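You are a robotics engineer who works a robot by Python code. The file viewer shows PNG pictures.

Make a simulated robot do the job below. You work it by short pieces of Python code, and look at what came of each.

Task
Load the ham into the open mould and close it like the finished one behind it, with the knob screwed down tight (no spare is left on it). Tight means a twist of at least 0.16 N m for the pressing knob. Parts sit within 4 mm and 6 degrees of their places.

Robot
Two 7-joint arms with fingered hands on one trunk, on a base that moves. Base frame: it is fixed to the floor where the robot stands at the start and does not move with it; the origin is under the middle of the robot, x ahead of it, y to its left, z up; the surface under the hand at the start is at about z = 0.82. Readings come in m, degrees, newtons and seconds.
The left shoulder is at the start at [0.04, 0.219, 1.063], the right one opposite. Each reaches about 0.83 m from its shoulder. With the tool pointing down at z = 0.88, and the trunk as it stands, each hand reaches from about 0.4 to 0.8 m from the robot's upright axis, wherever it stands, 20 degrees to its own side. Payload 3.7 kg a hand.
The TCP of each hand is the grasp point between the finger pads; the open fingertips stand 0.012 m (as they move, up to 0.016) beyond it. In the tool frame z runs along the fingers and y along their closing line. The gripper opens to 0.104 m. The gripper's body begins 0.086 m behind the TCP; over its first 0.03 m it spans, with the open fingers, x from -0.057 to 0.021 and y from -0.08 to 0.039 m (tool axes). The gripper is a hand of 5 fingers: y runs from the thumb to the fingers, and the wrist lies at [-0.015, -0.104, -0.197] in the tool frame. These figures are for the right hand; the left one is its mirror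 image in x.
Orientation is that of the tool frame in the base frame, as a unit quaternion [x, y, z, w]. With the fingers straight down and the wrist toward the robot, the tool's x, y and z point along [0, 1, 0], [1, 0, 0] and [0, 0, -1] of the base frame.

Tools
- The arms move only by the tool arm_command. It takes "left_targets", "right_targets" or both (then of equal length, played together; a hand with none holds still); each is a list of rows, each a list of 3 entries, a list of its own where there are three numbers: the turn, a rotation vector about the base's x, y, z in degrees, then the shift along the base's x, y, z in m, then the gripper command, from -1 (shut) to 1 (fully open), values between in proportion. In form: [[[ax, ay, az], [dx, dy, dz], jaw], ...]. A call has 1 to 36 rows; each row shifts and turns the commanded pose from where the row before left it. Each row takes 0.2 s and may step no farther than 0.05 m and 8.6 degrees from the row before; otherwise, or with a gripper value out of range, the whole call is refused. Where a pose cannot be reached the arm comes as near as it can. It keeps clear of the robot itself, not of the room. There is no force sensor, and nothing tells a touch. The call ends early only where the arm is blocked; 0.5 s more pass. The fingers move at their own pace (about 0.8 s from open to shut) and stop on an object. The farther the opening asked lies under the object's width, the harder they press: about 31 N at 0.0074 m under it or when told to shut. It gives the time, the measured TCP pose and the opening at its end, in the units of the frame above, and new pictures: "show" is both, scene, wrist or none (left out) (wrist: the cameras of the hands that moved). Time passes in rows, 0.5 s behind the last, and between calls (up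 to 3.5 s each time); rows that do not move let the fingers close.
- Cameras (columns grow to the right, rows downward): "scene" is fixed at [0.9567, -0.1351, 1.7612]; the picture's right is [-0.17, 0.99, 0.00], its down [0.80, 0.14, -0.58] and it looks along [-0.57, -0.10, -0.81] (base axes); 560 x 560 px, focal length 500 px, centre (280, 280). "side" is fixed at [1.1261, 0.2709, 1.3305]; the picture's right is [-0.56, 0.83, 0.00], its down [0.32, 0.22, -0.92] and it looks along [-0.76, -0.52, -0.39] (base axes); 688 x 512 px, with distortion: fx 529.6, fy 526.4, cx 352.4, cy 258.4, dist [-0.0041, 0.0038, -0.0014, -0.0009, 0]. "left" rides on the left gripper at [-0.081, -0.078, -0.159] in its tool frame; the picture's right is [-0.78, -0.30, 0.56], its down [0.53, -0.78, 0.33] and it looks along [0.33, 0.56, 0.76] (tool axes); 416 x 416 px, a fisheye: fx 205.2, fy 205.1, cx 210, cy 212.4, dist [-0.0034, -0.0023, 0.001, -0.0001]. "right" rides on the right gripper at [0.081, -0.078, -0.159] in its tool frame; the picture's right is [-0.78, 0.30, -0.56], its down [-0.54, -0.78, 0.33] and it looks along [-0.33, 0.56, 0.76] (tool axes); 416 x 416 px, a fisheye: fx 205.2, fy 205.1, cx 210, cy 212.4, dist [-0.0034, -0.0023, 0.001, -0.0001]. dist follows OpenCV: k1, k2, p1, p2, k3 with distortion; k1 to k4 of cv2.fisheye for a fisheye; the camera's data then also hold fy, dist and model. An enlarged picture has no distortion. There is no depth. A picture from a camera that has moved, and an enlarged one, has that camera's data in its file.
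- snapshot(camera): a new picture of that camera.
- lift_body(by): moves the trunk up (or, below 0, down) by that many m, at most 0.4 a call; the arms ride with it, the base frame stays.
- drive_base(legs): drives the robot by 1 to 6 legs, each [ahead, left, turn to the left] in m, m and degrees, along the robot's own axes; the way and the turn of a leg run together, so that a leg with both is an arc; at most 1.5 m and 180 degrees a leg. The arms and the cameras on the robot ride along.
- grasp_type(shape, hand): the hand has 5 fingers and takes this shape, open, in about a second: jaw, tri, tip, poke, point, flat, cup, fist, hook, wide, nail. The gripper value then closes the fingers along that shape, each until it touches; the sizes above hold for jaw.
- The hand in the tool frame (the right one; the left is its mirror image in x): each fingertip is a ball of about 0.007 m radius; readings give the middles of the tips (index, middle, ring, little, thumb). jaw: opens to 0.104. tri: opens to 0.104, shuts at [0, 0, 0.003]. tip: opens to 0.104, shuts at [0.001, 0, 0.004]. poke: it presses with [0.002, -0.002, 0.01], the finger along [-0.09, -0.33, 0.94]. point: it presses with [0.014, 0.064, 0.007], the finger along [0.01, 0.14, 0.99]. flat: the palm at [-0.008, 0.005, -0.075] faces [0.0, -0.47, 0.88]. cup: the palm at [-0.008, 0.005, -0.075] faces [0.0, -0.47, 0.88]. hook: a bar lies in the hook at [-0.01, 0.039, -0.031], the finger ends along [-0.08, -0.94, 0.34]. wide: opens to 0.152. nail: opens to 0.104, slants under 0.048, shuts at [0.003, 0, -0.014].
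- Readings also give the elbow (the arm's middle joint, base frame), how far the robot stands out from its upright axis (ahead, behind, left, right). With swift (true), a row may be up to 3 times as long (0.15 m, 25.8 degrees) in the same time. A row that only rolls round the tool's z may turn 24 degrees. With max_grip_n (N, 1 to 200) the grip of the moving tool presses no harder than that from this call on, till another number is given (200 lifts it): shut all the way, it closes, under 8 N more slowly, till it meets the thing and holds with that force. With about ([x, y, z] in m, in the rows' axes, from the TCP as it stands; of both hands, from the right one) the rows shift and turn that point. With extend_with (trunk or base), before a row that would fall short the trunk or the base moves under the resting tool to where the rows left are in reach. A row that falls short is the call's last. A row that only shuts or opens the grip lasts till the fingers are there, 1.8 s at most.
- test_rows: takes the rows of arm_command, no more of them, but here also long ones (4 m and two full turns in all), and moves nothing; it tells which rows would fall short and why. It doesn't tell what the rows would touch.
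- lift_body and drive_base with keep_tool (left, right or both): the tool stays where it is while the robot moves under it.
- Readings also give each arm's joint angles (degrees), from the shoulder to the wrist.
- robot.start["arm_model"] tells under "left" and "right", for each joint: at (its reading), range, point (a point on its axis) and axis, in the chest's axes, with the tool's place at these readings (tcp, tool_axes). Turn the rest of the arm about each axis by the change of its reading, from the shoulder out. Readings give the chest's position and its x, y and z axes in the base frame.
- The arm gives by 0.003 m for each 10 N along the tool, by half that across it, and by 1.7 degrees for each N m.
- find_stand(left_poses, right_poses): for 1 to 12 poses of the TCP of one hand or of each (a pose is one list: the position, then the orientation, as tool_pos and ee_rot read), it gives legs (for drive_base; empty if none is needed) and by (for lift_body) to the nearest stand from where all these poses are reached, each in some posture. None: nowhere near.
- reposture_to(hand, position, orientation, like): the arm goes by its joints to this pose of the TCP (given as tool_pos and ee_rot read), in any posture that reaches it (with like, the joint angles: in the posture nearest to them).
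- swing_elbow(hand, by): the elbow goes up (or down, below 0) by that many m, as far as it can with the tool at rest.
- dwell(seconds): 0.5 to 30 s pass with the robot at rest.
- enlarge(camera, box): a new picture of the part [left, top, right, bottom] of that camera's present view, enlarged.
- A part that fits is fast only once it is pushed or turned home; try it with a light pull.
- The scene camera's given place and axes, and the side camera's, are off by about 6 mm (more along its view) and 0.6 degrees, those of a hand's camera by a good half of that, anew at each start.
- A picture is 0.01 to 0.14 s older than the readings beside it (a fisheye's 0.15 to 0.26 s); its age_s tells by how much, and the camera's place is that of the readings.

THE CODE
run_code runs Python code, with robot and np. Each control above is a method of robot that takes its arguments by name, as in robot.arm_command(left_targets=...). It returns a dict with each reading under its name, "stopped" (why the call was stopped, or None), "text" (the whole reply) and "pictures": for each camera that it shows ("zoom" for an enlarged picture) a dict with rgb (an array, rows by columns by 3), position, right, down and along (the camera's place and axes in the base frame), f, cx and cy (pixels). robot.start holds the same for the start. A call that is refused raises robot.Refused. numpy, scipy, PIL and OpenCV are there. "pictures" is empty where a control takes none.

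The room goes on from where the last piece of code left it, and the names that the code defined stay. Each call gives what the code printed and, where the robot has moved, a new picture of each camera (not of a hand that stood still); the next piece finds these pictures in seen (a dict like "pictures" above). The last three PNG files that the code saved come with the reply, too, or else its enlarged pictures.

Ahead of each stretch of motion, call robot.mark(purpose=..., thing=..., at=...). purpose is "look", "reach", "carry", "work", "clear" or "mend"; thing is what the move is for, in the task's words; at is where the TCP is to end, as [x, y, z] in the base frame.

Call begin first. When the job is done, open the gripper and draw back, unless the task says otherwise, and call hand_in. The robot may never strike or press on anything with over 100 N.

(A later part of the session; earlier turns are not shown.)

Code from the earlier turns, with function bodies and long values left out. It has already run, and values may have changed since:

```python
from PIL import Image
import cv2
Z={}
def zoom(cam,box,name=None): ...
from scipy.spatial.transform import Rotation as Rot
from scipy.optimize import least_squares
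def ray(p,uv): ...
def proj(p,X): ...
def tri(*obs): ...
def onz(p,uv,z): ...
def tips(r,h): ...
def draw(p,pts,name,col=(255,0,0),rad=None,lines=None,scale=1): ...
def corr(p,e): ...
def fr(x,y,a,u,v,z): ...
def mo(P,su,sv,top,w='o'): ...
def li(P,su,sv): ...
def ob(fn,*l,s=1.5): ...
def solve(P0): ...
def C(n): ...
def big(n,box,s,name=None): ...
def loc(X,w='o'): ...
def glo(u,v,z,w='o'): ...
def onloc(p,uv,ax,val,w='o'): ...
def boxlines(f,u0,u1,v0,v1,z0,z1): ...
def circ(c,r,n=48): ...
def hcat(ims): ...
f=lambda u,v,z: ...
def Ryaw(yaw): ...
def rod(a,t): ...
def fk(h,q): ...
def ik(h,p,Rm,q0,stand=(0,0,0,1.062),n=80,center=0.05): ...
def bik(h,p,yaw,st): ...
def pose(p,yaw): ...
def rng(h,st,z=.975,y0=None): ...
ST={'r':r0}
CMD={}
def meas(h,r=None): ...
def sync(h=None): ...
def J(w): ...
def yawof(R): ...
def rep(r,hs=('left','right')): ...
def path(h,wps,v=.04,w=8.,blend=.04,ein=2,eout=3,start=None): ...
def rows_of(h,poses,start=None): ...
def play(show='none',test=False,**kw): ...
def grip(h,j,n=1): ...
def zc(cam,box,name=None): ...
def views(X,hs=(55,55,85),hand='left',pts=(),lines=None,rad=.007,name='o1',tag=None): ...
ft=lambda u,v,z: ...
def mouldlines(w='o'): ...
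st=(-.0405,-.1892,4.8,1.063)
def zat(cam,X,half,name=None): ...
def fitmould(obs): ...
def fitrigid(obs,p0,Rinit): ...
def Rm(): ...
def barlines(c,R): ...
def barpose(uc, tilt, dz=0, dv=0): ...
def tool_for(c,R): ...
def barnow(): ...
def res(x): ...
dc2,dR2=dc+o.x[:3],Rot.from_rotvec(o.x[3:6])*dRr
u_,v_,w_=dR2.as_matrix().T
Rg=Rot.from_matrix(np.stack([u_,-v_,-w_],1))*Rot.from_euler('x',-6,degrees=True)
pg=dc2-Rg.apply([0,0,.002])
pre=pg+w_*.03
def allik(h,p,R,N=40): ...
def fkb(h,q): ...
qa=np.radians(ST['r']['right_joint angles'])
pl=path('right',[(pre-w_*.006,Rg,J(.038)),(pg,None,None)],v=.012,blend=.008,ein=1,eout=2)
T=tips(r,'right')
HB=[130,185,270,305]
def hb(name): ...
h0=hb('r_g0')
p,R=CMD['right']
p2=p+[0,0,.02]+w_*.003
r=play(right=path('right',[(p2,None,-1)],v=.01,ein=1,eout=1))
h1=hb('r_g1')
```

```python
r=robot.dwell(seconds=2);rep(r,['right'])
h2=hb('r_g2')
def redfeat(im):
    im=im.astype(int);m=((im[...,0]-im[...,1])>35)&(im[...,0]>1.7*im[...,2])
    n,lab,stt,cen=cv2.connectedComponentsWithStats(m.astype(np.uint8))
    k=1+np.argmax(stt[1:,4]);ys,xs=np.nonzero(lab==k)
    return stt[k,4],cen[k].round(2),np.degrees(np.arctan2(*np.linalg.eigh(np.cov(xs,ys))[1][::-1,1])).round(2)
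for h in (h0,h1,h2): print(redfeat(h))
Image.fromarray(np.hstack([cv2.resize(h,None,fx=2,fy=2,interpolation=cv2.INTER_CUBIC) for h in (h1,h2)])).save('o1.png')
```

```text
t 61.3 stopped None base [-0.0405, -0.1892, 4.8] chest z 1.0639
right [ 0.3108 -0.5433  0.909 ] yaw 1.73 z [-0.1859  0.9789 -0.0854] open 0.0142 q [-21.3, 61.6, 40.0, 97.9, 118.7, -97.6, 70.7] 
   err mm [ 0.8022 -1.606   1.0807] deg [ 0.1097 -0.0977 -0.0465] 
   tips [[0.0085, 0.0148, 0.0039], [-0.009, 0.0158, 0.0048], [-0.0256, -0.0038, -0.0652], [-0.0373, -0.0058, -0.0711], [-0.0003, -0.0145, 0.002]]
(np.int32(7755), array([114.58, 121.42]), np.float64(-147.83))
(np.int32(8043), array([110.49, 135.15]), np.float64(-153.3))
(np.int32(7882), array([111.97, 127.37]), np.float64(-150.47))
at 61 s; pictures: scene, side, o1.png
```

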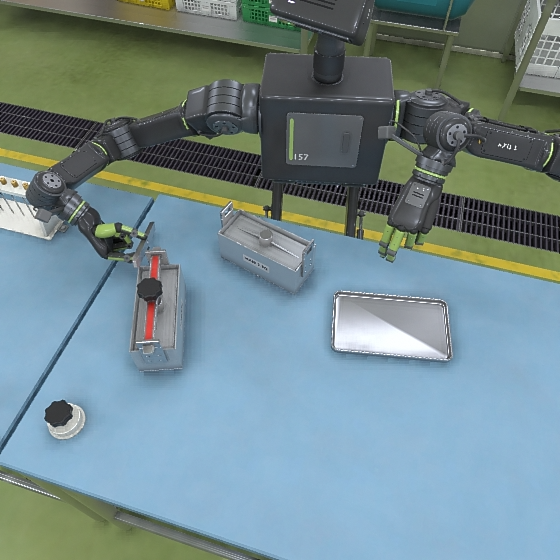

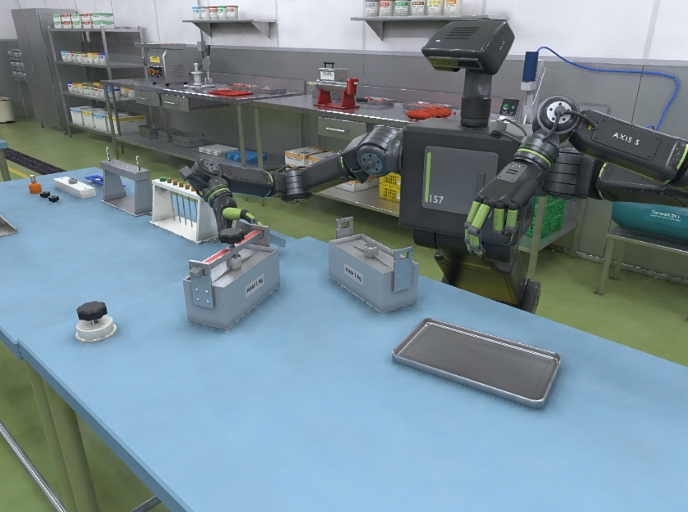

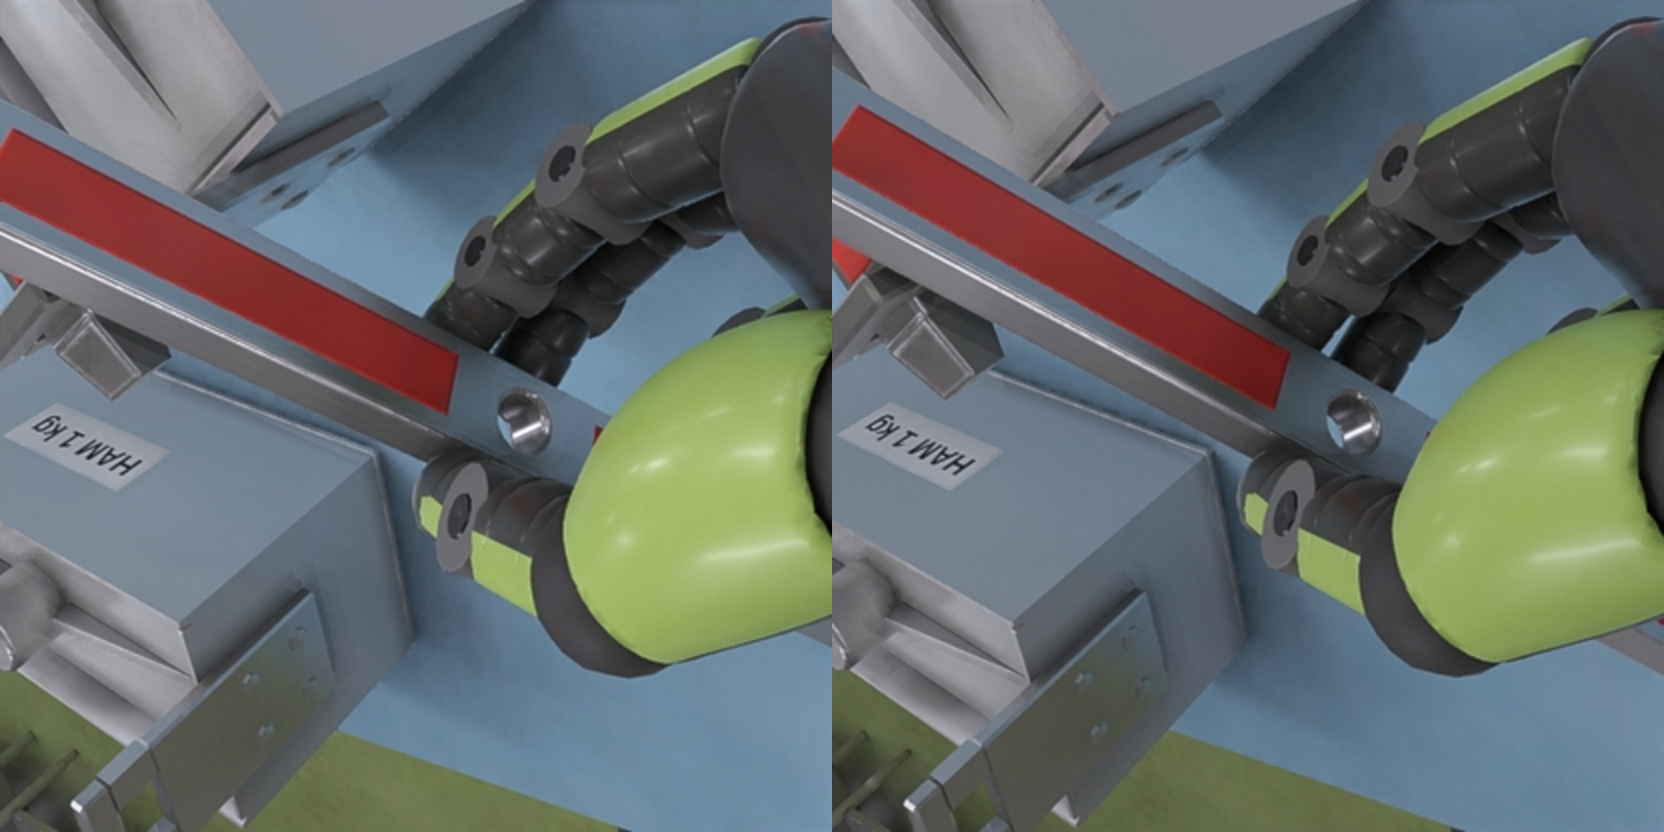

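```python
for i in range(5):
    r=robot.dwell(seconds=.5);ST['r']=r
    h=hb('r_g3');print(r['time'],r['right_opening'],[r['right_fingertips'][k] for k in (0,1,4)],redfeat(h))
Image.fromarray(np.hstack([cv2.resize(x,None,fx=2,fy=2,interpolation=cv2.INTER_CUBIC) for x in (h2,h)])).save('o1.png')
```

```text
61.8 0.0142 [[0.0085, 0.0148, 0.0039], [-0.009, 0.0158, 0.0048], [-0.0003, -0.0145, 0.002]] (np.int32(7883), array([112.06, 127.36]), np.float64(-150.45))
62.3 0.0142 [[0.0085, 0.0148, 0.0039], [-0.009, 0.0158, 0.0048], [-0.0003, -0.0145, 0.002]] (np.int32(7878), array([112.  , 127.34]), np.float64(-150.45))
62.8 0.0142 [[0.0085, 0.0148, 0.0039], [-0.009, 0.0158, 0.0048], [-0.0003, -0.0145, 0.002]] (np.int32(7875), array([112.04, 127.34]), np.float64(-150.46))
63.3 0.0142 [[0.0085, 0.0148, 0.0039], [-0.009, 0.0158, 0.0048], [-0.0003, -0.0145, 0.002]] (np.int32(7878), array([112.05, 127.35]), np.float64(-150.46))
63.8 0.0142 [[0.0085, 0.0148, 0.0039], [-0.009, 0.0158, 0.0048], [-0.0003, -0.0145, 0.002]] (np.int32(7882), array([112.09, 127.38]), np.float64(-150.46))
at 64 s; pictures: scene, side, o1.png
```

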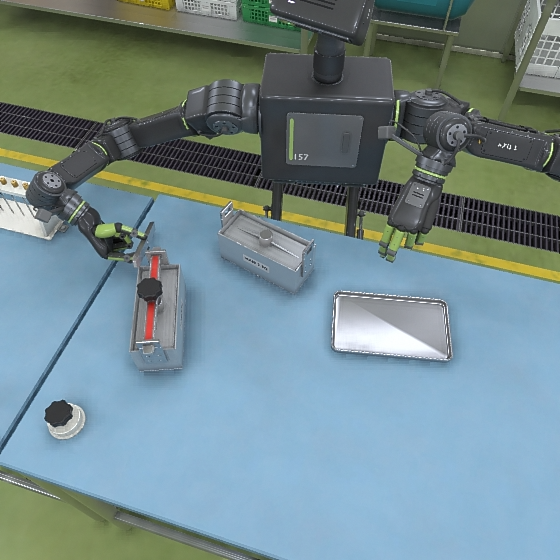

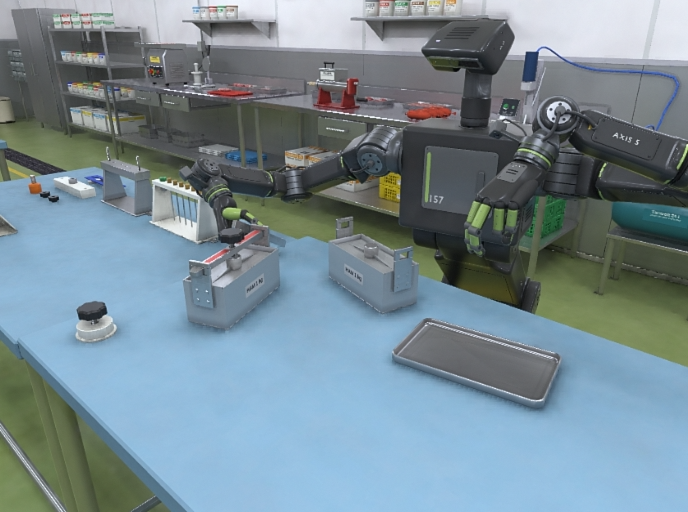

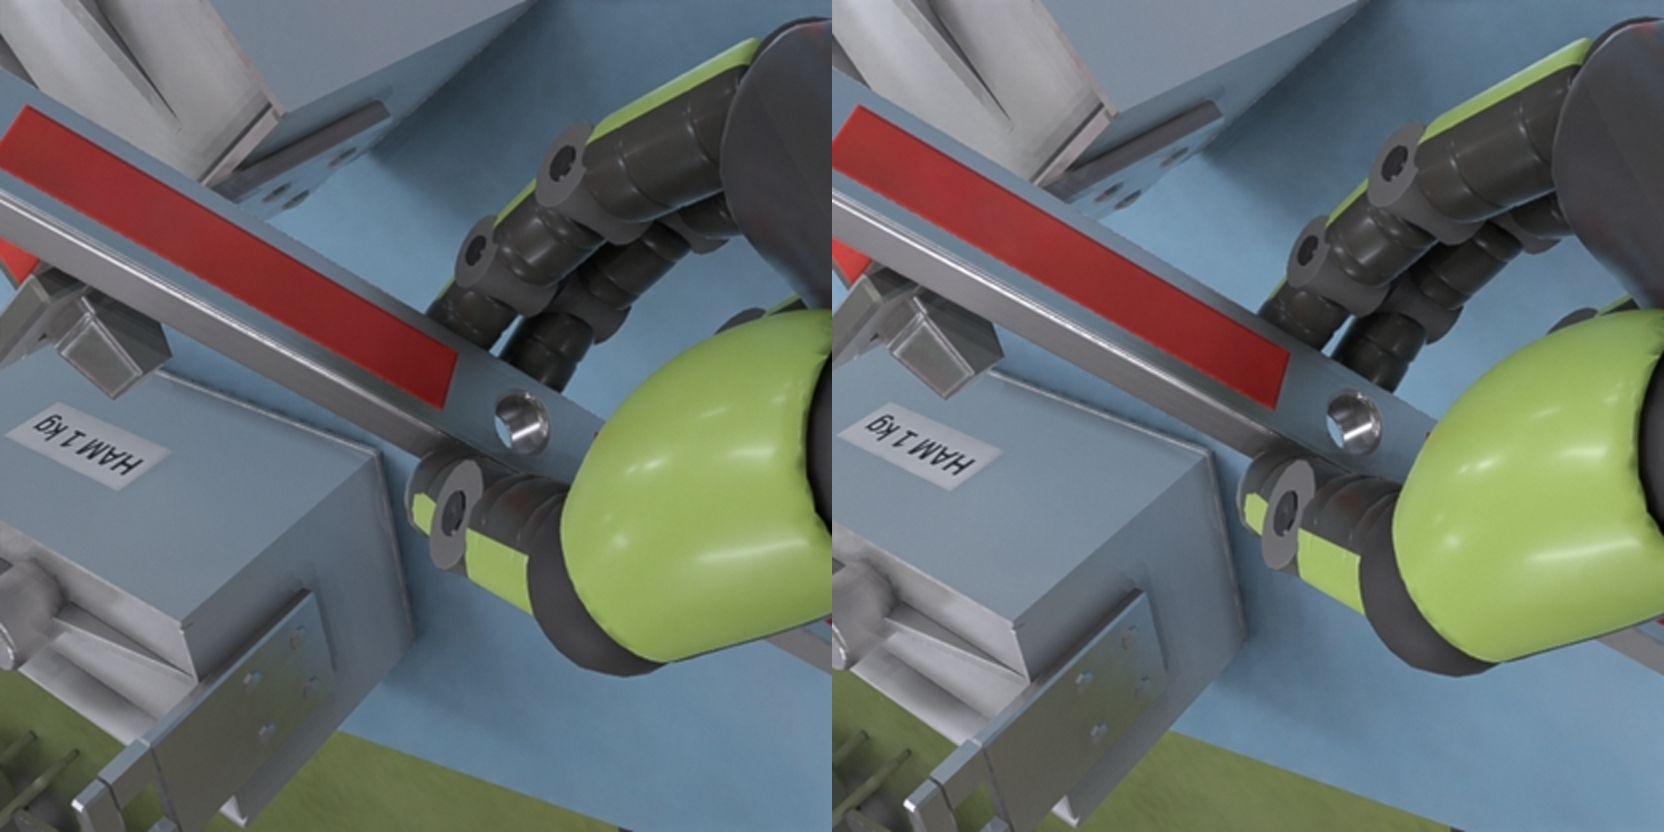

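```python
wt=Rg.inv().apply(w_);ut=np.array([-1.,0,0]);Rrel=Rot.from_matrix(np.stack([ut,np.cross(wt,ut),wt],1))
REL=(np.array([-.002,0,.003]),Rrel)
tp,tR=tool_for(*barpose(-.034,6.6,dz=.004))
print(tp,yawof(tR),tR.apply([0,0,1]))
p,R=CMD['right']
qb=np.radians(ST['r']['right_joint angles'])
qb,e,mg,el=ik('right',pg+[0,-.005,.11],Rg.as_matrix(),qb,st,n=40)
qe,e,mg,el=ik('right',tp+[0,0,.04],tR.as_matrix(),qa,st,n=40);print(np.degrees(qb).round(),np.degrees(qe).round(),e)
wps=[(p+[0,-.005,.045],Rg,-1)]
for s in np.linspace(0,1,9)[:-1]:
    x,S,pts=fkb('right',qb+(qe-qb)*s);x[2]=1.005+.03*min(1,4*s)*min(1,3*(1-s));wps.append((x,S,-1))
wps+=[(tp+[0,0,.04],tR,-1),(tp,tR,-1)]
pl=path('right',wps,v=.022,w=6,blend=.025,ein=4,eout=5)
print(len(pl))
for x,S,j in pl[::2]:
    u=S.apply([.125,0,0]);print(x.round(3),(x+u).round(3),(x-u).round(3),S.apply([0,0,1]).round(2))
t2=robot.test_rows(right_targets=rows_of('right',pl[1::2]+[pl[-1]]+[(*tool_for(*barpose(.028,6.6)),-1),(*tool_for(*barpose(.028,0)),-1),(*tool_for(*barpose(0,0)),-1)]));print(t2['text'])
```

```text
[ 0.2412 -0.3098  0.9613] 157.20337752631713 [-0.1399 -0.0666 -0.9879]
[ -23.   70.   49.   98.  128. -100.   79.] [-52. 138.  65. 110. 160. -91. -92.] 2.130587264764076e-16
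46
[ 0.31  -0.542  0.912] [ 0.417 -0.516  0.971] [ 0.203 -0.568  0.853] [-0.19  0.98 -0.09]
[ 0.31  -0.545  0.934] [ 0.417 -0.519  0.992] [ 0.203 -0.57   0.875] [-0.19  0.98 -0.09]
[ 0.309 -0.546  0.972] [ 0.417 -0.52   1.031] [ 0.202 -0.571  0.914] [-0.19  0.98 -0.09]
[ 0.305 -0.54   1.005] [ 0.408 -0.508  1.068] [ 0.202 -0.572  0.942] [-0.23  0.97 -0.11]
[ 0.3   -0.532  1.014] [ 0.388 -0.481  1.087] [ 0.212 -0.582  0.941] [-0.35  0.91 -0.2 ]
[ 0.294 -0.522  1.021] [ 0.364 -0.456  1.101] [ 0.225 -0.588  0.941] [-0.45  0.84 -0.3 ]
[ 0.289 -0.512  1.028] [ 0.337 -0.434  1.112] [ 0.241 -0.591  0.943] [-0.54  0.74 -0.39]
[ 0.284 -0.503  1.033] [ 0.308 -0.415  1.118] [ 0.26  -0.59   0.947] [-0.61  0.63 -0.48]
[ 0.281 -0.493  1.035] [ 0.28  -0.401  1.12 ] [ 0.281 -0.584  0.95 ] [-0.65  0.51 -0.56]
[ 0.277 -0.482  1.035] [ 0.252 -0.392  1.117] [ 0.303 -0.573  0.953] [-0.67  0.38 -0.63]
[ 0.275 -0.472  1.035] [ 0.226 -0.388  1.113] [ 0.324 -0.556  0.957] [-0.67  0.26 -0.69]
[ 0.273 -0.46   1.035] [ 0.203 -0.388  1.109] [ 0.344 -0.533  0.961] [-0.65  0.14 -0.75]
[ 0.272 -0.448  1.035] [ 0.184 -0.392  1.103] [ 0.36  -0.505  0.967] [-0.6   0.03 -0.8 ]
[ 0.271 -0.436  1.035] [ 0.17  -0.399  1.098] [ 0.373 -0.472  0.972] [-0.54 -0.06 -0.84]
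[ 0.27  -0.422  1.034] [ 0.16  -0.407  1.091] [ 0.38  -0.436  0.976] [-0.47 -0.14 -0.87]
[ 0.269 -0.407  1.031] [ 0.156 -0.417  1.083] [ 0.382 -0.397  0.978] [-0.4  -0.18 -0.9 ]
[ 0.267 -0.391  1.027] [ 0.156 -0.425  1.073] [ 0.378 -0.356  0.98 ] [-0.32 -0.21 -0.92]
[ 0.264 -0.373  1.022] [ 0.161 -0.431  1.063] [ 0.367 -0.315  0.981] [-0.26 -0.2  -0.94]
[ 0.259 -0.355  1.017] [ 0.168 -0.434  1.051] [ 0.349 -0.276  0.983] [-0.2  -0.19 -0.96]
[ 0.252 -0.336  1.01 ] [ 0.178 -0.433  1.037] [ 0.326 -0.239  0.984] [-0.17 -0.14 -0.98]
[ 0.245 -0.319  1.002] [ 0.191 -0.43   1.02 ] [ 0.3   -0.208  0.984] [-0.14 -0.09 -0.99]
[ 0.241 -0.31   0.983] [ 0.194 -0.425  0.997] [ 0.288 -0.195  0.968] [-0.14 -0.07 -0.99]
[ 0.241 -0.31   0.965] [ 0.194 -0.425  0.979] [ 0.288 -0.195  0.95 ] [-0.14 -0.07 -0.99]
every row is in reach
right fingertips at the last pose, as now bent (base frame): [[0.237, -0.281, 0.939], [0.243, -0.264, 0.939], [0.274, -0.259, 1.006], [0.281, -0.249, 1.011], [0.267, -0.284, 0.938]]
at 64 s; pictures: scene, side
```

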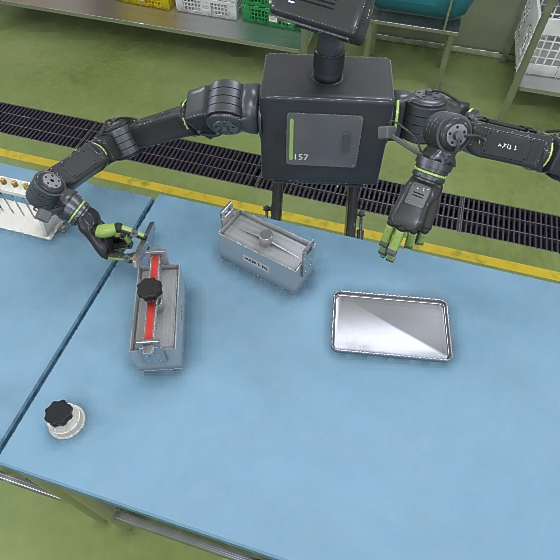

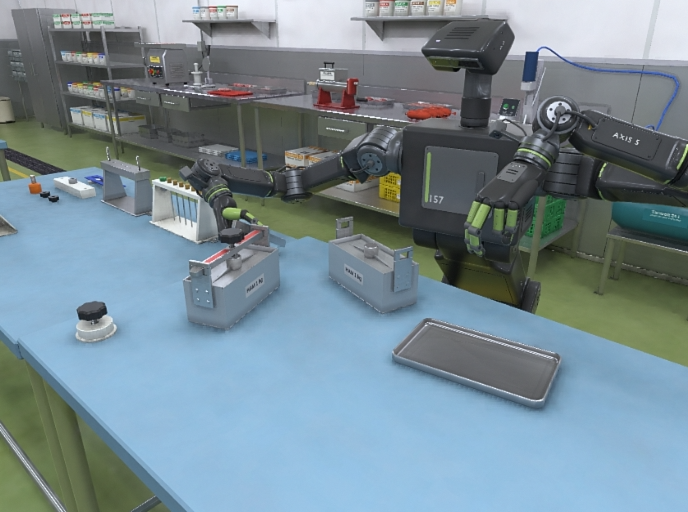

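```python
wps=[(p+[0,-.005,.045],Rg,-1)]
for s in np.linspace(0,1,9)[:-1]:
    x,S,pts=fkb('right',qb+(qe-qb)*s);x[2]=1.005+.058*min(1,3*s)*min(1,2.7*(1-s));wps.append((x,S,-1))
wps+=[(tp+[0,0,.04],tR,-1),(tp,tR,-1)]
pl=path('right',wps[:6],v=.022,w=6,blend=.025,ein=4,eout=3)
x,S,_=wps[5];print(x,x+S.apply([.125,0,0]),x-S.apply([.125,0,0]),len(pl))
robot.mark(purpose='carry',thing='bar',at=list(x))
r=play(right=pl)
h4=hb('r_g4');print(redfeat(h4))
Image.fromarray(np.hstack([cv2.resize(x,None,fx=2,fy=2,interpolation=cv2.INTER_CUBIC) for x in (h2,h4)])).save('o1.png')
```

```text
[ 0.2724 -0.4549  1.063 ] [ 0.1925 -0.3896  1.1334] [ 0.3524 -0.5203  0.9926] 26
t 70.0 stopped None base [-0.0405, -0.1892, 4.8] chest z 1.0624
right [ 0.2743 -0.455   1.0623] yaw 62.27 z [-0.6251  0.0732 -0.7771] open 0.0138 q [-21.9, 110.0, 40.5, 101.9, 149.7, -94.8, -9.9] 
   err mm [ 1.8834 -0.0567 -0.7   ] deg [-0.0792  0.1033  0.1763] 
   tips [[0.0085, 0.0148, 0.0039], [-0.0093, 0.0144, 0.0032], [-0.0256, -0.0038, -0.0652], [-0.0373, -0.0058, -0.0711], [-0.0003, -0.0145, 0.002]]
(np.int32(8103), array([113.18, 125.21]), np.float64(-148.8))
at 70 s; pictures: scene, right, side, o1.png
```

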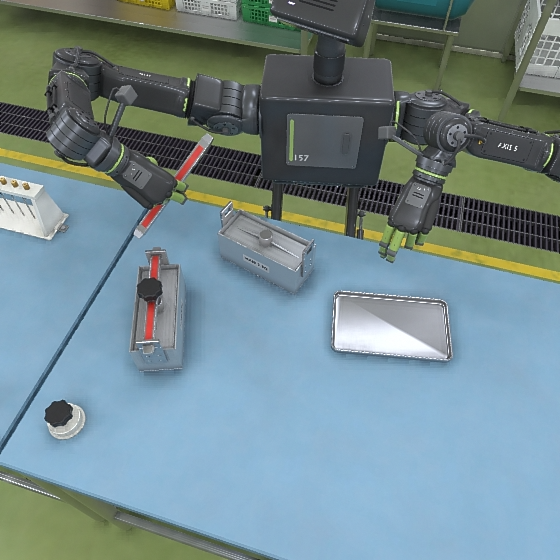

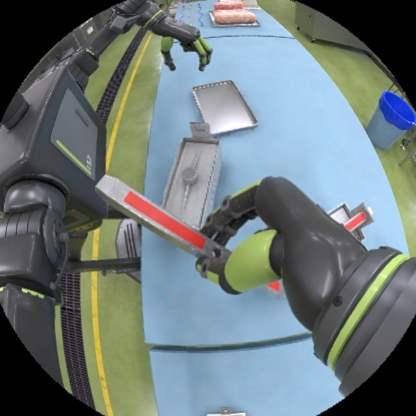

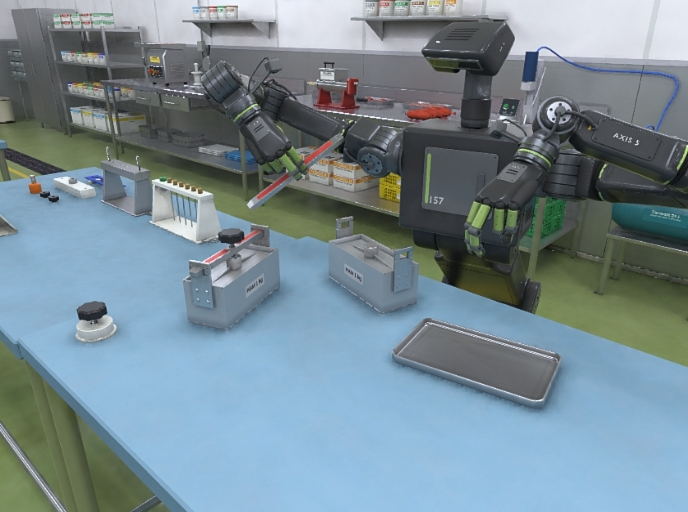

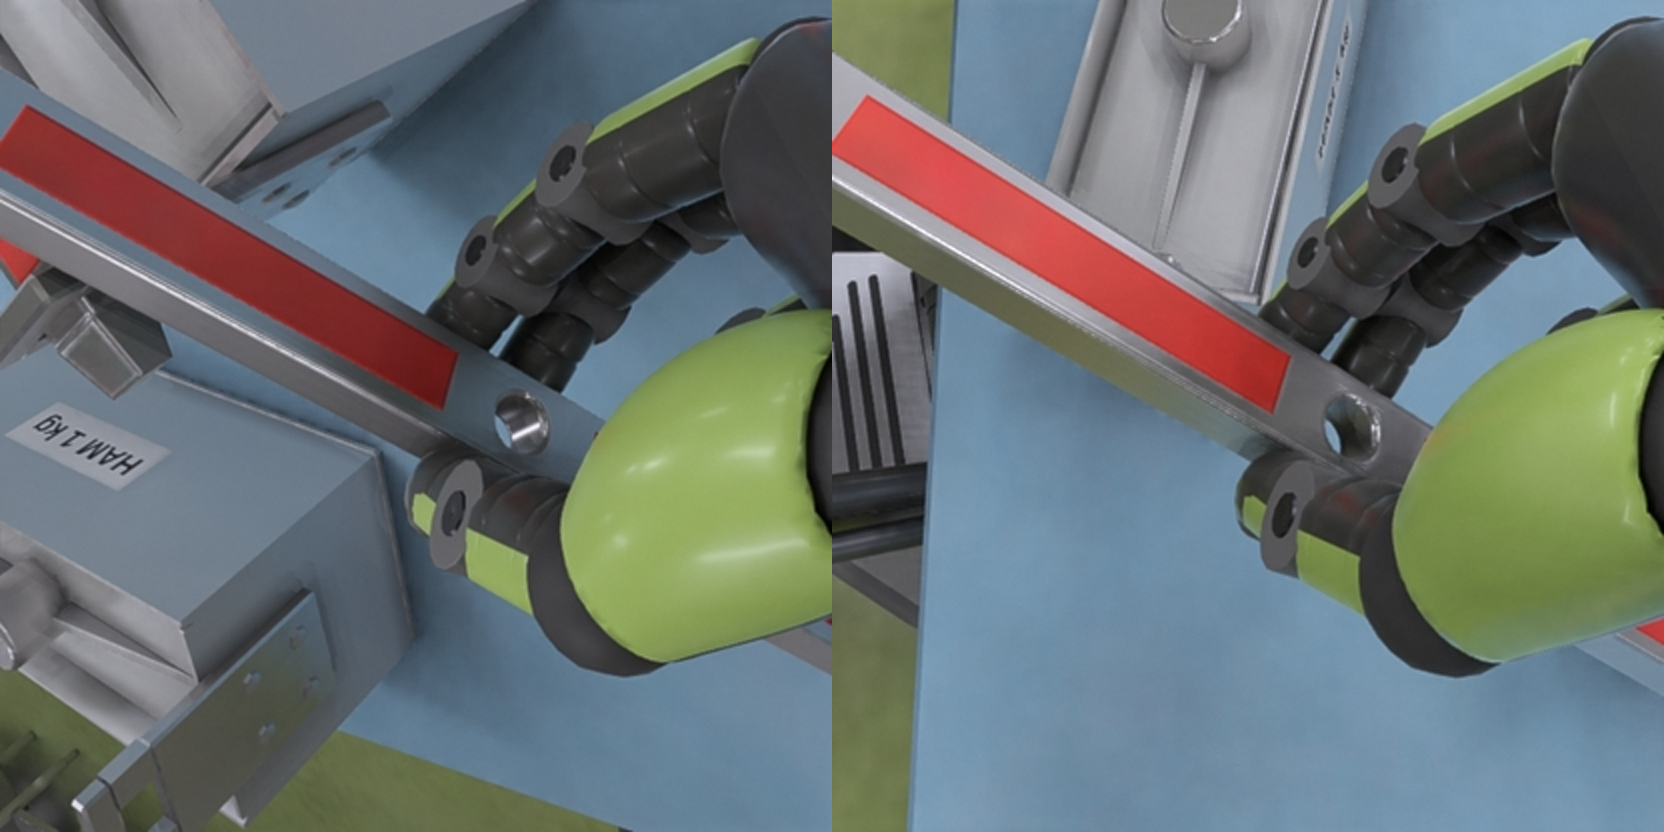

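```python
pl=path('right',wps[6:-1]+[(tp+[0,0,.012],tR,-1)],v=.022,w=6,blend=.025,ein=3,eout=4)
robot.mark(purpose='carry',thing='bar',at=list(tp+[0,0,.012]))
r=play(right=pl)
r=robot.dwell(seconds=1);ST['r']=r
h5=hb('r_g5');print(redfeat(h5))
c,R=barnow()
v=views(glo(-.02,0,.14),hs=(45,58,45),hand='left',lines=barlines(c,R),tag='b6')
Image.fromarray(hcat([Z['d_b6']['rgb'],Z['s_b6']['rgb']])).save('o2.png')
```

```text
t 75.5 stopped None base [-0.0405, -0.1892, 4.8] chest z 1.0624
right [ 0.2428 -0.3104  0.9724] yaw 157.00 z [-0.1399 -0.0669 -0.9879] open 0.0134 q [-55.4, 137.5, 65.2, 112.7, 156.1, -88.1, -91.8] 
   err mm [ 1.6221 -0.558  -0.8632] deg [-0.0441 -0.0121 -0.1974] 
   tips [[0.0085, 0.0139, 0.0035], [-0.0091, 0.0143, 0.0047], [-0.0256, -0.0038, -0.0652], [-0.0373, -0.0058, -0.0711], [-0.0005, -0.0141, 0.0025]]
(np.int32(8151), array([115.97, 121.74]), np.float64(-146.6))
at 77 s; pictures: scene, right, side, o1.png, o2.png
```

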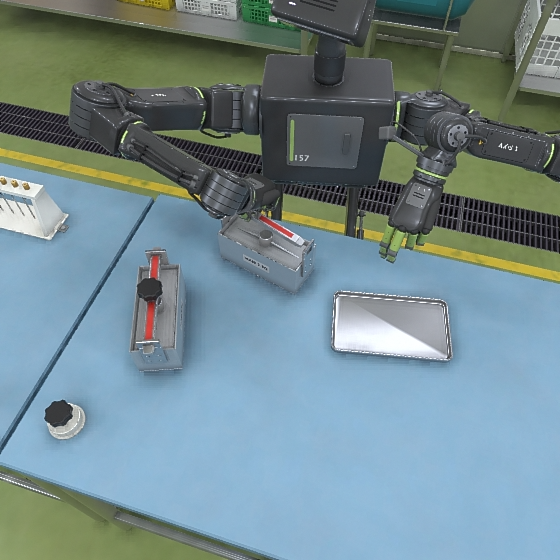

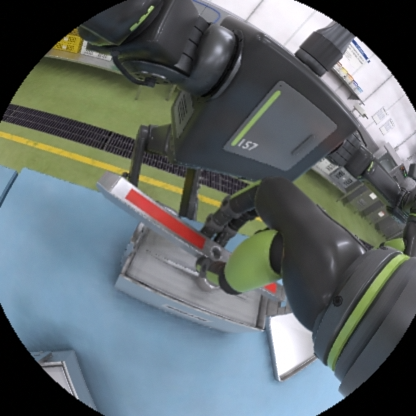

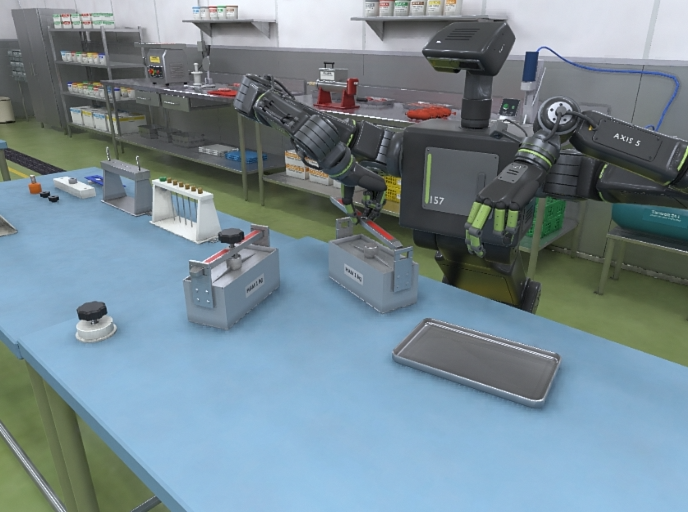

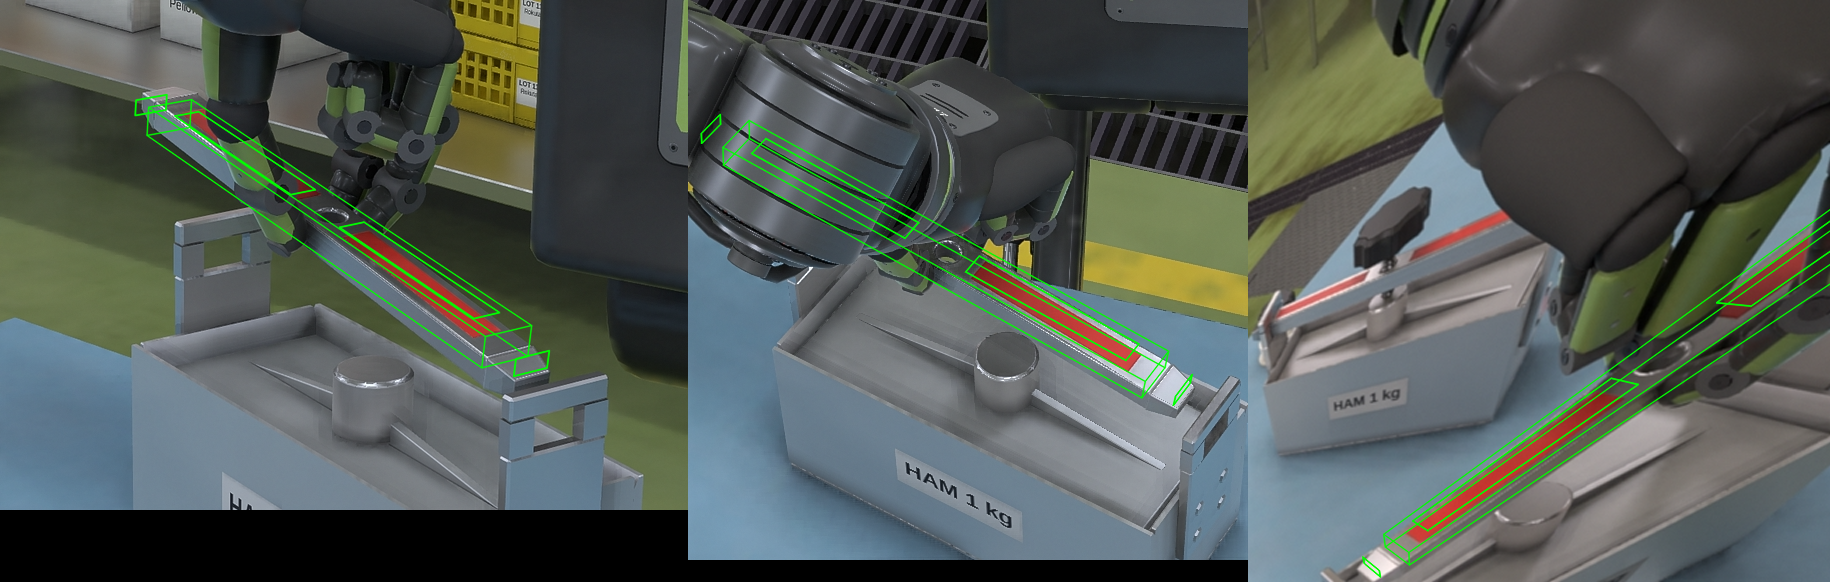

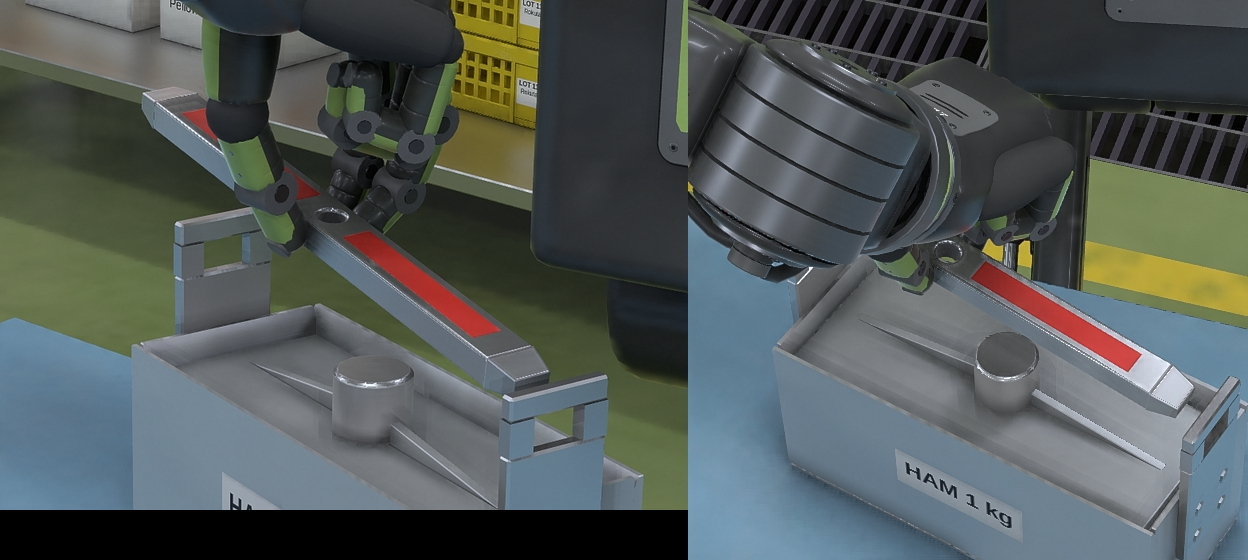

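```python
def redpts(im):
    f=im.astype(float);red=cv2.GaussianBlur(f[...,0]-.5*(f[...,1]+f[...,2]),(0,0),.6)
    m=(red>55)&(f[...,0]>1.45*f[...,1])&(np.abs(f[...,1]-f[...,2])<35)
    n,lab,stt,cen=cv2.connectedComponentsWithStats(m.astype(np.uint8));out=[]
    for k in range(1,n):
        if stt[k,4]<60: continue
        mk=lab==k;lev=.5*(np.median(red[mk])-8)
        big=cv2.resize(red*cv2.dilate(mk.astype(np.uint8),np.ones((5,5))),None,fx=4,fy=4,interpolation=cv2.INTER_LINEAR)
        cs,_=cv2.findContours((big>lev).astype(np.uint8),cv2.RETR_EXTERNAL,cv2.CHAIN_APPROX_NONE)
        out.append((max(cs,key=len)[::4,0]+.5)/4)
    return np.vstack(out) if out else np.zeros((0,2))
RD=dict(u0=.016,u1=.0985,hw=.0054,z=.0063)
def segd(Pn,A,B):
    d=B-A;t=np.clip(((Pn-A)@d)/(d@d),0,1);return np.linalg.norm(Pn-A-t[:,None]*d,axis=1)
def reddist(cam,pts,c,R):
    ds=[]
    for s in (-1,1):
        Q=proj(cam,c+R.apply([[s*RD['u0'],-RD['hw'],RD['z']],[s*RD['u1'],-RD['hw'],RD['z']],[s*RD['u1'],RD['hw'],RD['z']],[s*RD['u0'],RD['hw'],RD['z']]]))
        ds+=[segd(pts,Q[i],Q[(i+1)%4]) for i in range(4)]
    return np.min(ds,0)
def fitbar(names,c,R,extra=(),gate=25):
    cams=[C(n) for n in names];pts=[redpts(Z[n]['rgb']) for n in names]
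    for g,fs in ((gate,3),(5,1),(2.5,.6)):
        pp=[p[reddist(cm,p,c,R)<g] for cm,p in zip(cams,pts)]
        def res(x):
            R2=Rot.from_rotvec(x[3:])*R;c2=c+x[:3]
            return np.concatenate([reddist(cm,p,c2,R2) for cm,p in zip(cams,pp)]+[2*(proj(C(n),c2+R2.apply(q))-uv) for n,q,uv in extra])
        o=least_squares(res,np.zeros(6),x_scale=[.001]*3+[.01]*3,loss='soft_l1',f_scale=fs,diff_step=None)
        c,R=c+o.x[:3],Rot.from_rotvec(o.x[3:])*R
    e=(Rm().inv()*R).as_euler('ZYX',degrees=True)
    print('n',[len(p) for p in pp],'rms %.2f'%np.sqrt(np.mean(o.fun**2)),'centre',(loc(c)*1000).round(1),'yaw,pitch,roll',e.round(2))
    print('  front tip',(loc(c+R.apply([.125,0,0]))*1000).round(1),'rear tip',(loc(c+R.apply([-.125,0,0]))*1000).round(1))
    return c,R
bc,bR=fitbar(['d_b6','s_b6'],*barnow())
bc_,bR_=fitrigid([('d_b6',(.016,-.0054,.0063),(346,236)),('d_b6',(.016,.0054,.0063),(373,231)),('d_b6',(.0985,-.0054,.0063),(472,337)),('d_b6',(.0985,.0054,.0063),(500,330)),('d_b6',(-.0985,-.0054,.0063),(182,113)),
 ('s_b6',(.016,-.0054,.0063),(285,278)),('s_b6',(.016,.0054,.0063),(299,261)),('s_b6',(.0985,-.0054,.0063),(439,371)),('s_b6',(.0985,.0054,.0063),(453,354))],*barnow())
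print(loc(bc_)*1000,(Rm().inv()*bR_).as_euler('ZYX',degrees=True))
Image.fromarray(hcat([draw(C(n),[],None,(0,255,0),lines=barlines(bc,bR)+mouldlines(),scale=1.5) for n in ('d_b6','s_b6')])).save('o1.png')
```

```text
n [425, 345] rms 0.55 centre [-32.6   1.9 146.8] yaw,pitch,roll [-0.5   9.1   7.28]
  front tip [ 90.8   0.8 127.1] rear tip [-156.     2.9  166.6]
res [-1.3  0.3 -3.7 -0.9  3.3 -0.1  0.6 -0.1  3.   0.3 -1.8 -1.  -2.1  0.   1.4  1.   0.5  1.3]
[-31.9166   1.4187 147.2827] [-1.0385  8.7844  2.5332]
at 77 s; pictures: o1.png
```

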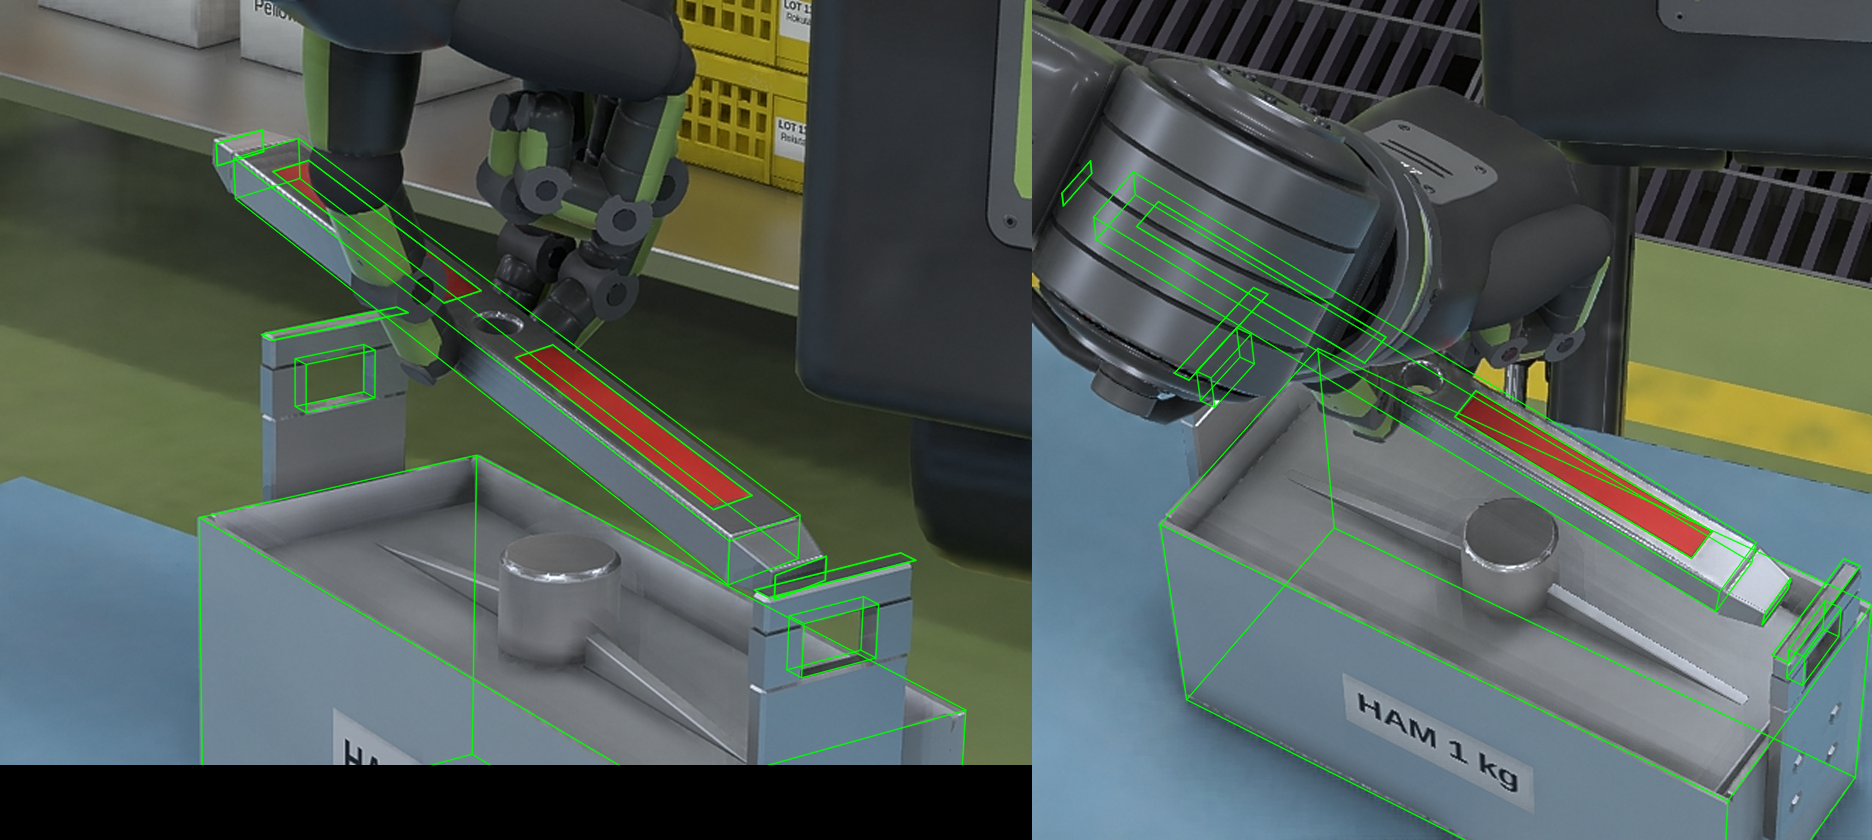

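```python
def setrel(c,R):
    global REL
    pc,Rc=CMD['right'];REL=(Rc.inv().apply(c-pc),Rc.inv()*R)
setrel(bc,Rm()*Rot.from_euler('ZYX',[-.7,9.0,1.0],degrees=True))
print(REL[0])
tp,tR=tool_for(*barpose(-.028,6.9,dz=0))
robot.mark(purpose='carry',thing='bar',at=list(tp))
r=play(right=path('right',[(tp,tR,-1)],v=.006,w=1.2,ein=1,eout=2))
r=robot.dwell(seconds=.7);ST['r']=r
print(redfeat(hb('r_g6')))
v=views(glo(-.02,0,.13),hs=(42,55,45),hand=None,tag='b7')
bc,bR=fitbar(['d_b7','s_b7'],*barnow())
v=views(glo(.085,0,.12),hs=(15,18,20),hand='left',tag='b8',name='o2')
```

```text
[-0.0037  0.0016  0.0056]
t 77.8 stopped None base [-0.0405, -0.1892, 4.8] chest z 1.0624
right [ 0.2454 -0.3057  0.9606] yaw 158.58 z [-0.1119 -0.0379 -0.993 ] open 0.0134 q [-56.7, 137.4, 65.1, 113.6, 154.0, -85.8, -94.0] 
   err mm [0.88   0.7187 0.8383] deg [0.2367 0.1599 0.3257] 
   tips [[0.0085, 0.0139, 0.0035], [-0.0097, 0.0155, 0.0042], [-0.0256, -0.0038, -0.0652], [-0.0373, -0.0058, -0.0711], [-0.0003, -0.0152, 0.0016]]
(np.int32(8264), array([114.36, 127.18]), np.float64(-148.54))
n [503, 375] rms 0.52 centre [-26.5   0.6 134.3] yaw,pitch,roll [2.7  7.09 5.7 ]
  front tip [ 97.4   6.5 118.8] rear tip [-150.4   -5.2  149.7]
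at 79 s; pictures: scene, right, side, o1.png, o2.png
```

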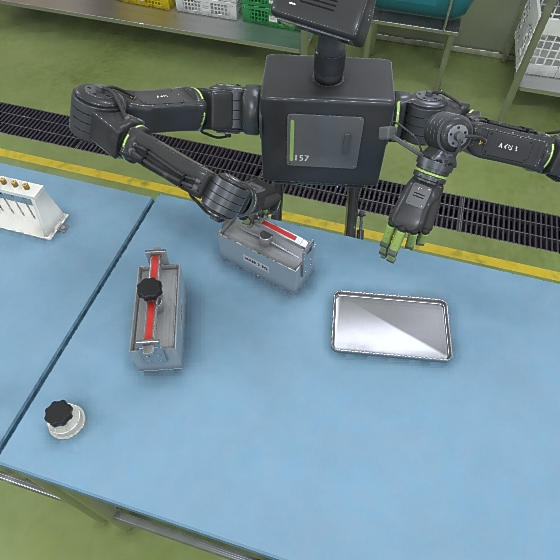

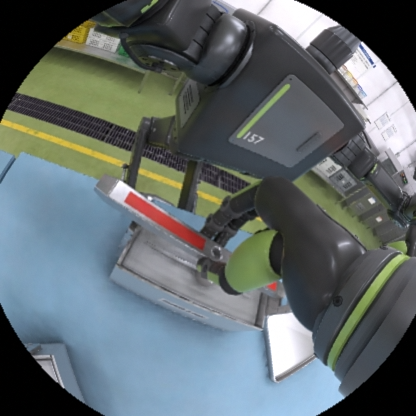

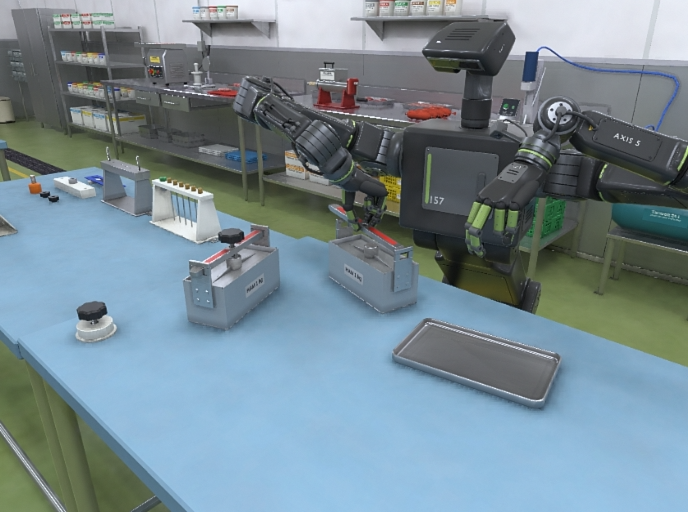

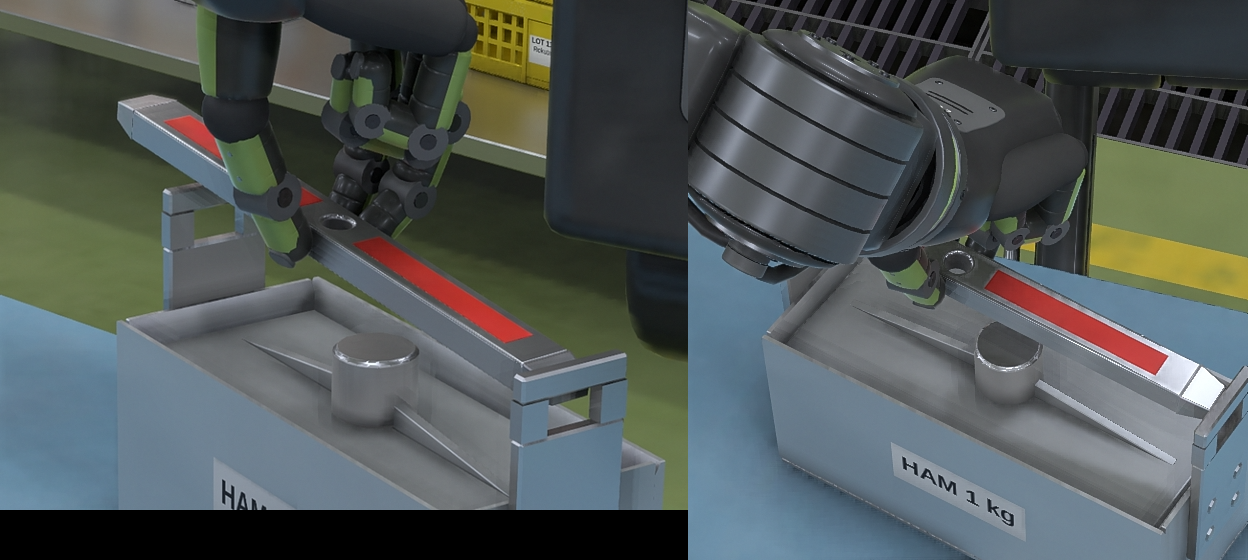

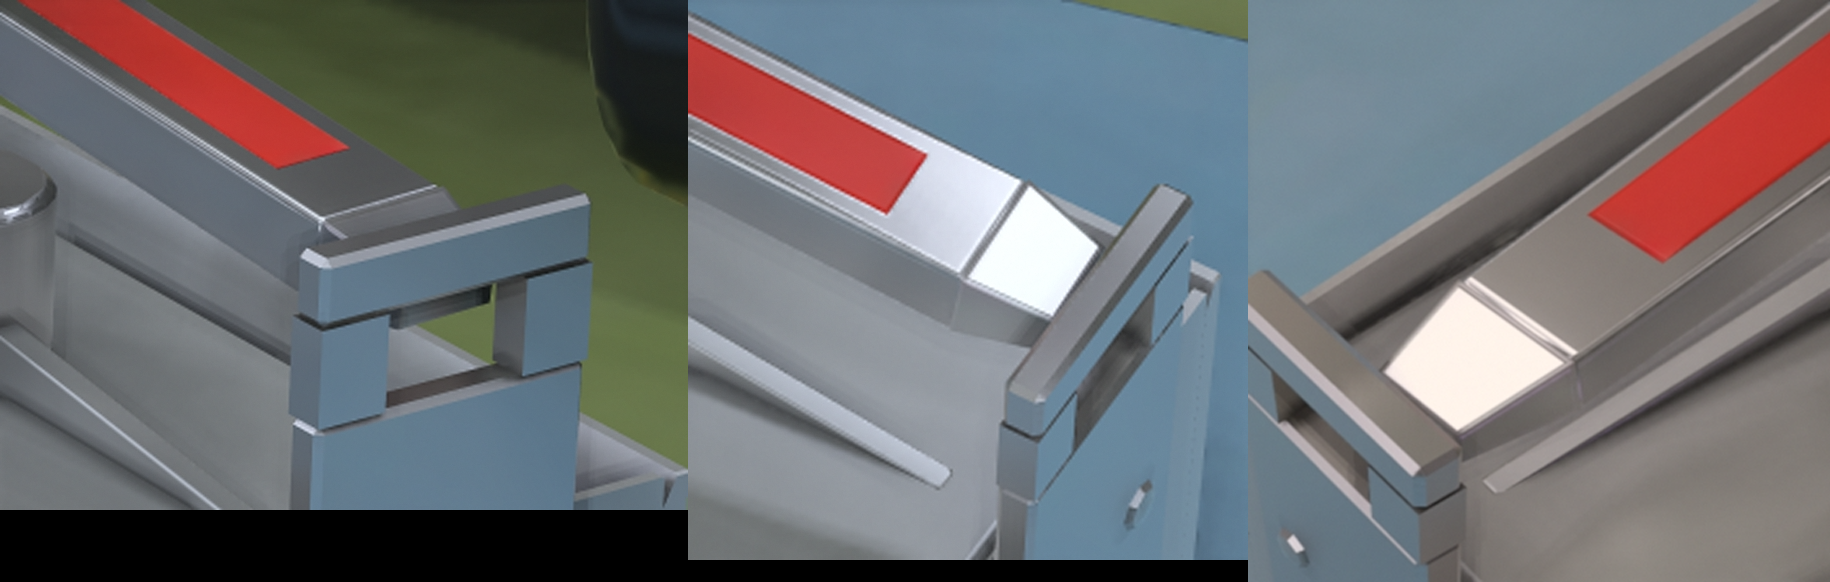

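```python
def lookbar(tag,roll=1.5,close=True,uc=-.02):
    print('hand',redfeat(hb('r_gx')))
    views(glo(uc,0,.125),hs=(42,55,45),hand=None,tag=tag)
    c,R=fitbar(['d_'+tag,'s_'+tag],*barnow())
    e=(Rm().inv()*R).as_euler('ZYX',degrees=True)
    R=Rm()*Rot.from_euler('ZYX',[e[0],e[1],roll],degrees=True)
    if close: views(glo(.095,0,.12),hs=(15,18,20),hand='left',tag=tag+'c',name='o2',lines=None)
    return c,R
setrel(bc,Rm()*Rot.from_euler('ZYX',[2.7,7.09,1.5],degrees=True))
tp,tR=tool_for(*barpose(-.0255,6.9,dz=-.0003))
robot.mark(purpose='work',thing='bar',at=list(tp))
r=play(right=path('right',[(tp,tR,-1)],v=.003,w=1.,ein=1,eout=1))
bc,bR=lookbar('b9')
```

```text
t 79.8 stopped None base [-0.0405, -0.1892, 4.8] chest z 1.0624
right [ 0.2457 -0.3054  0.9589] yaw 155.85 z [-0.0842 -0.0427 -0.9955] open 0.0134 q [-55.7, 136.7, 64.6, 114.8, 152.9, -83.6, -91.8] 
   err mm [0.607  0.3443 0.5418] deg [ 0.0337 -0.0943  0.1076] 
   tips [[0.0085, 0.0139, 0.0035], [-0.0097, 0.0155, 0.0042], [-0.0256, -0.0038, -0.0652], [-0.0373, -0.0058, -0.0711], [-0.0012, -0.0145, 0.0037]]
hand (np.int32(8241), array([114.33, 126.58]), np.float64(-148.34))
n [465, 363] rms 0.48 centre [-25.4  -0.9 132.4] yaw,pitch,roll [-0.34  7.2   4.17]
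  front tip [ 98.6  -1.6 116.8] rear tip [-149.4   -0.2  148.1]
at 80 s; pictures: scene, side, o1.png, o2.png
```

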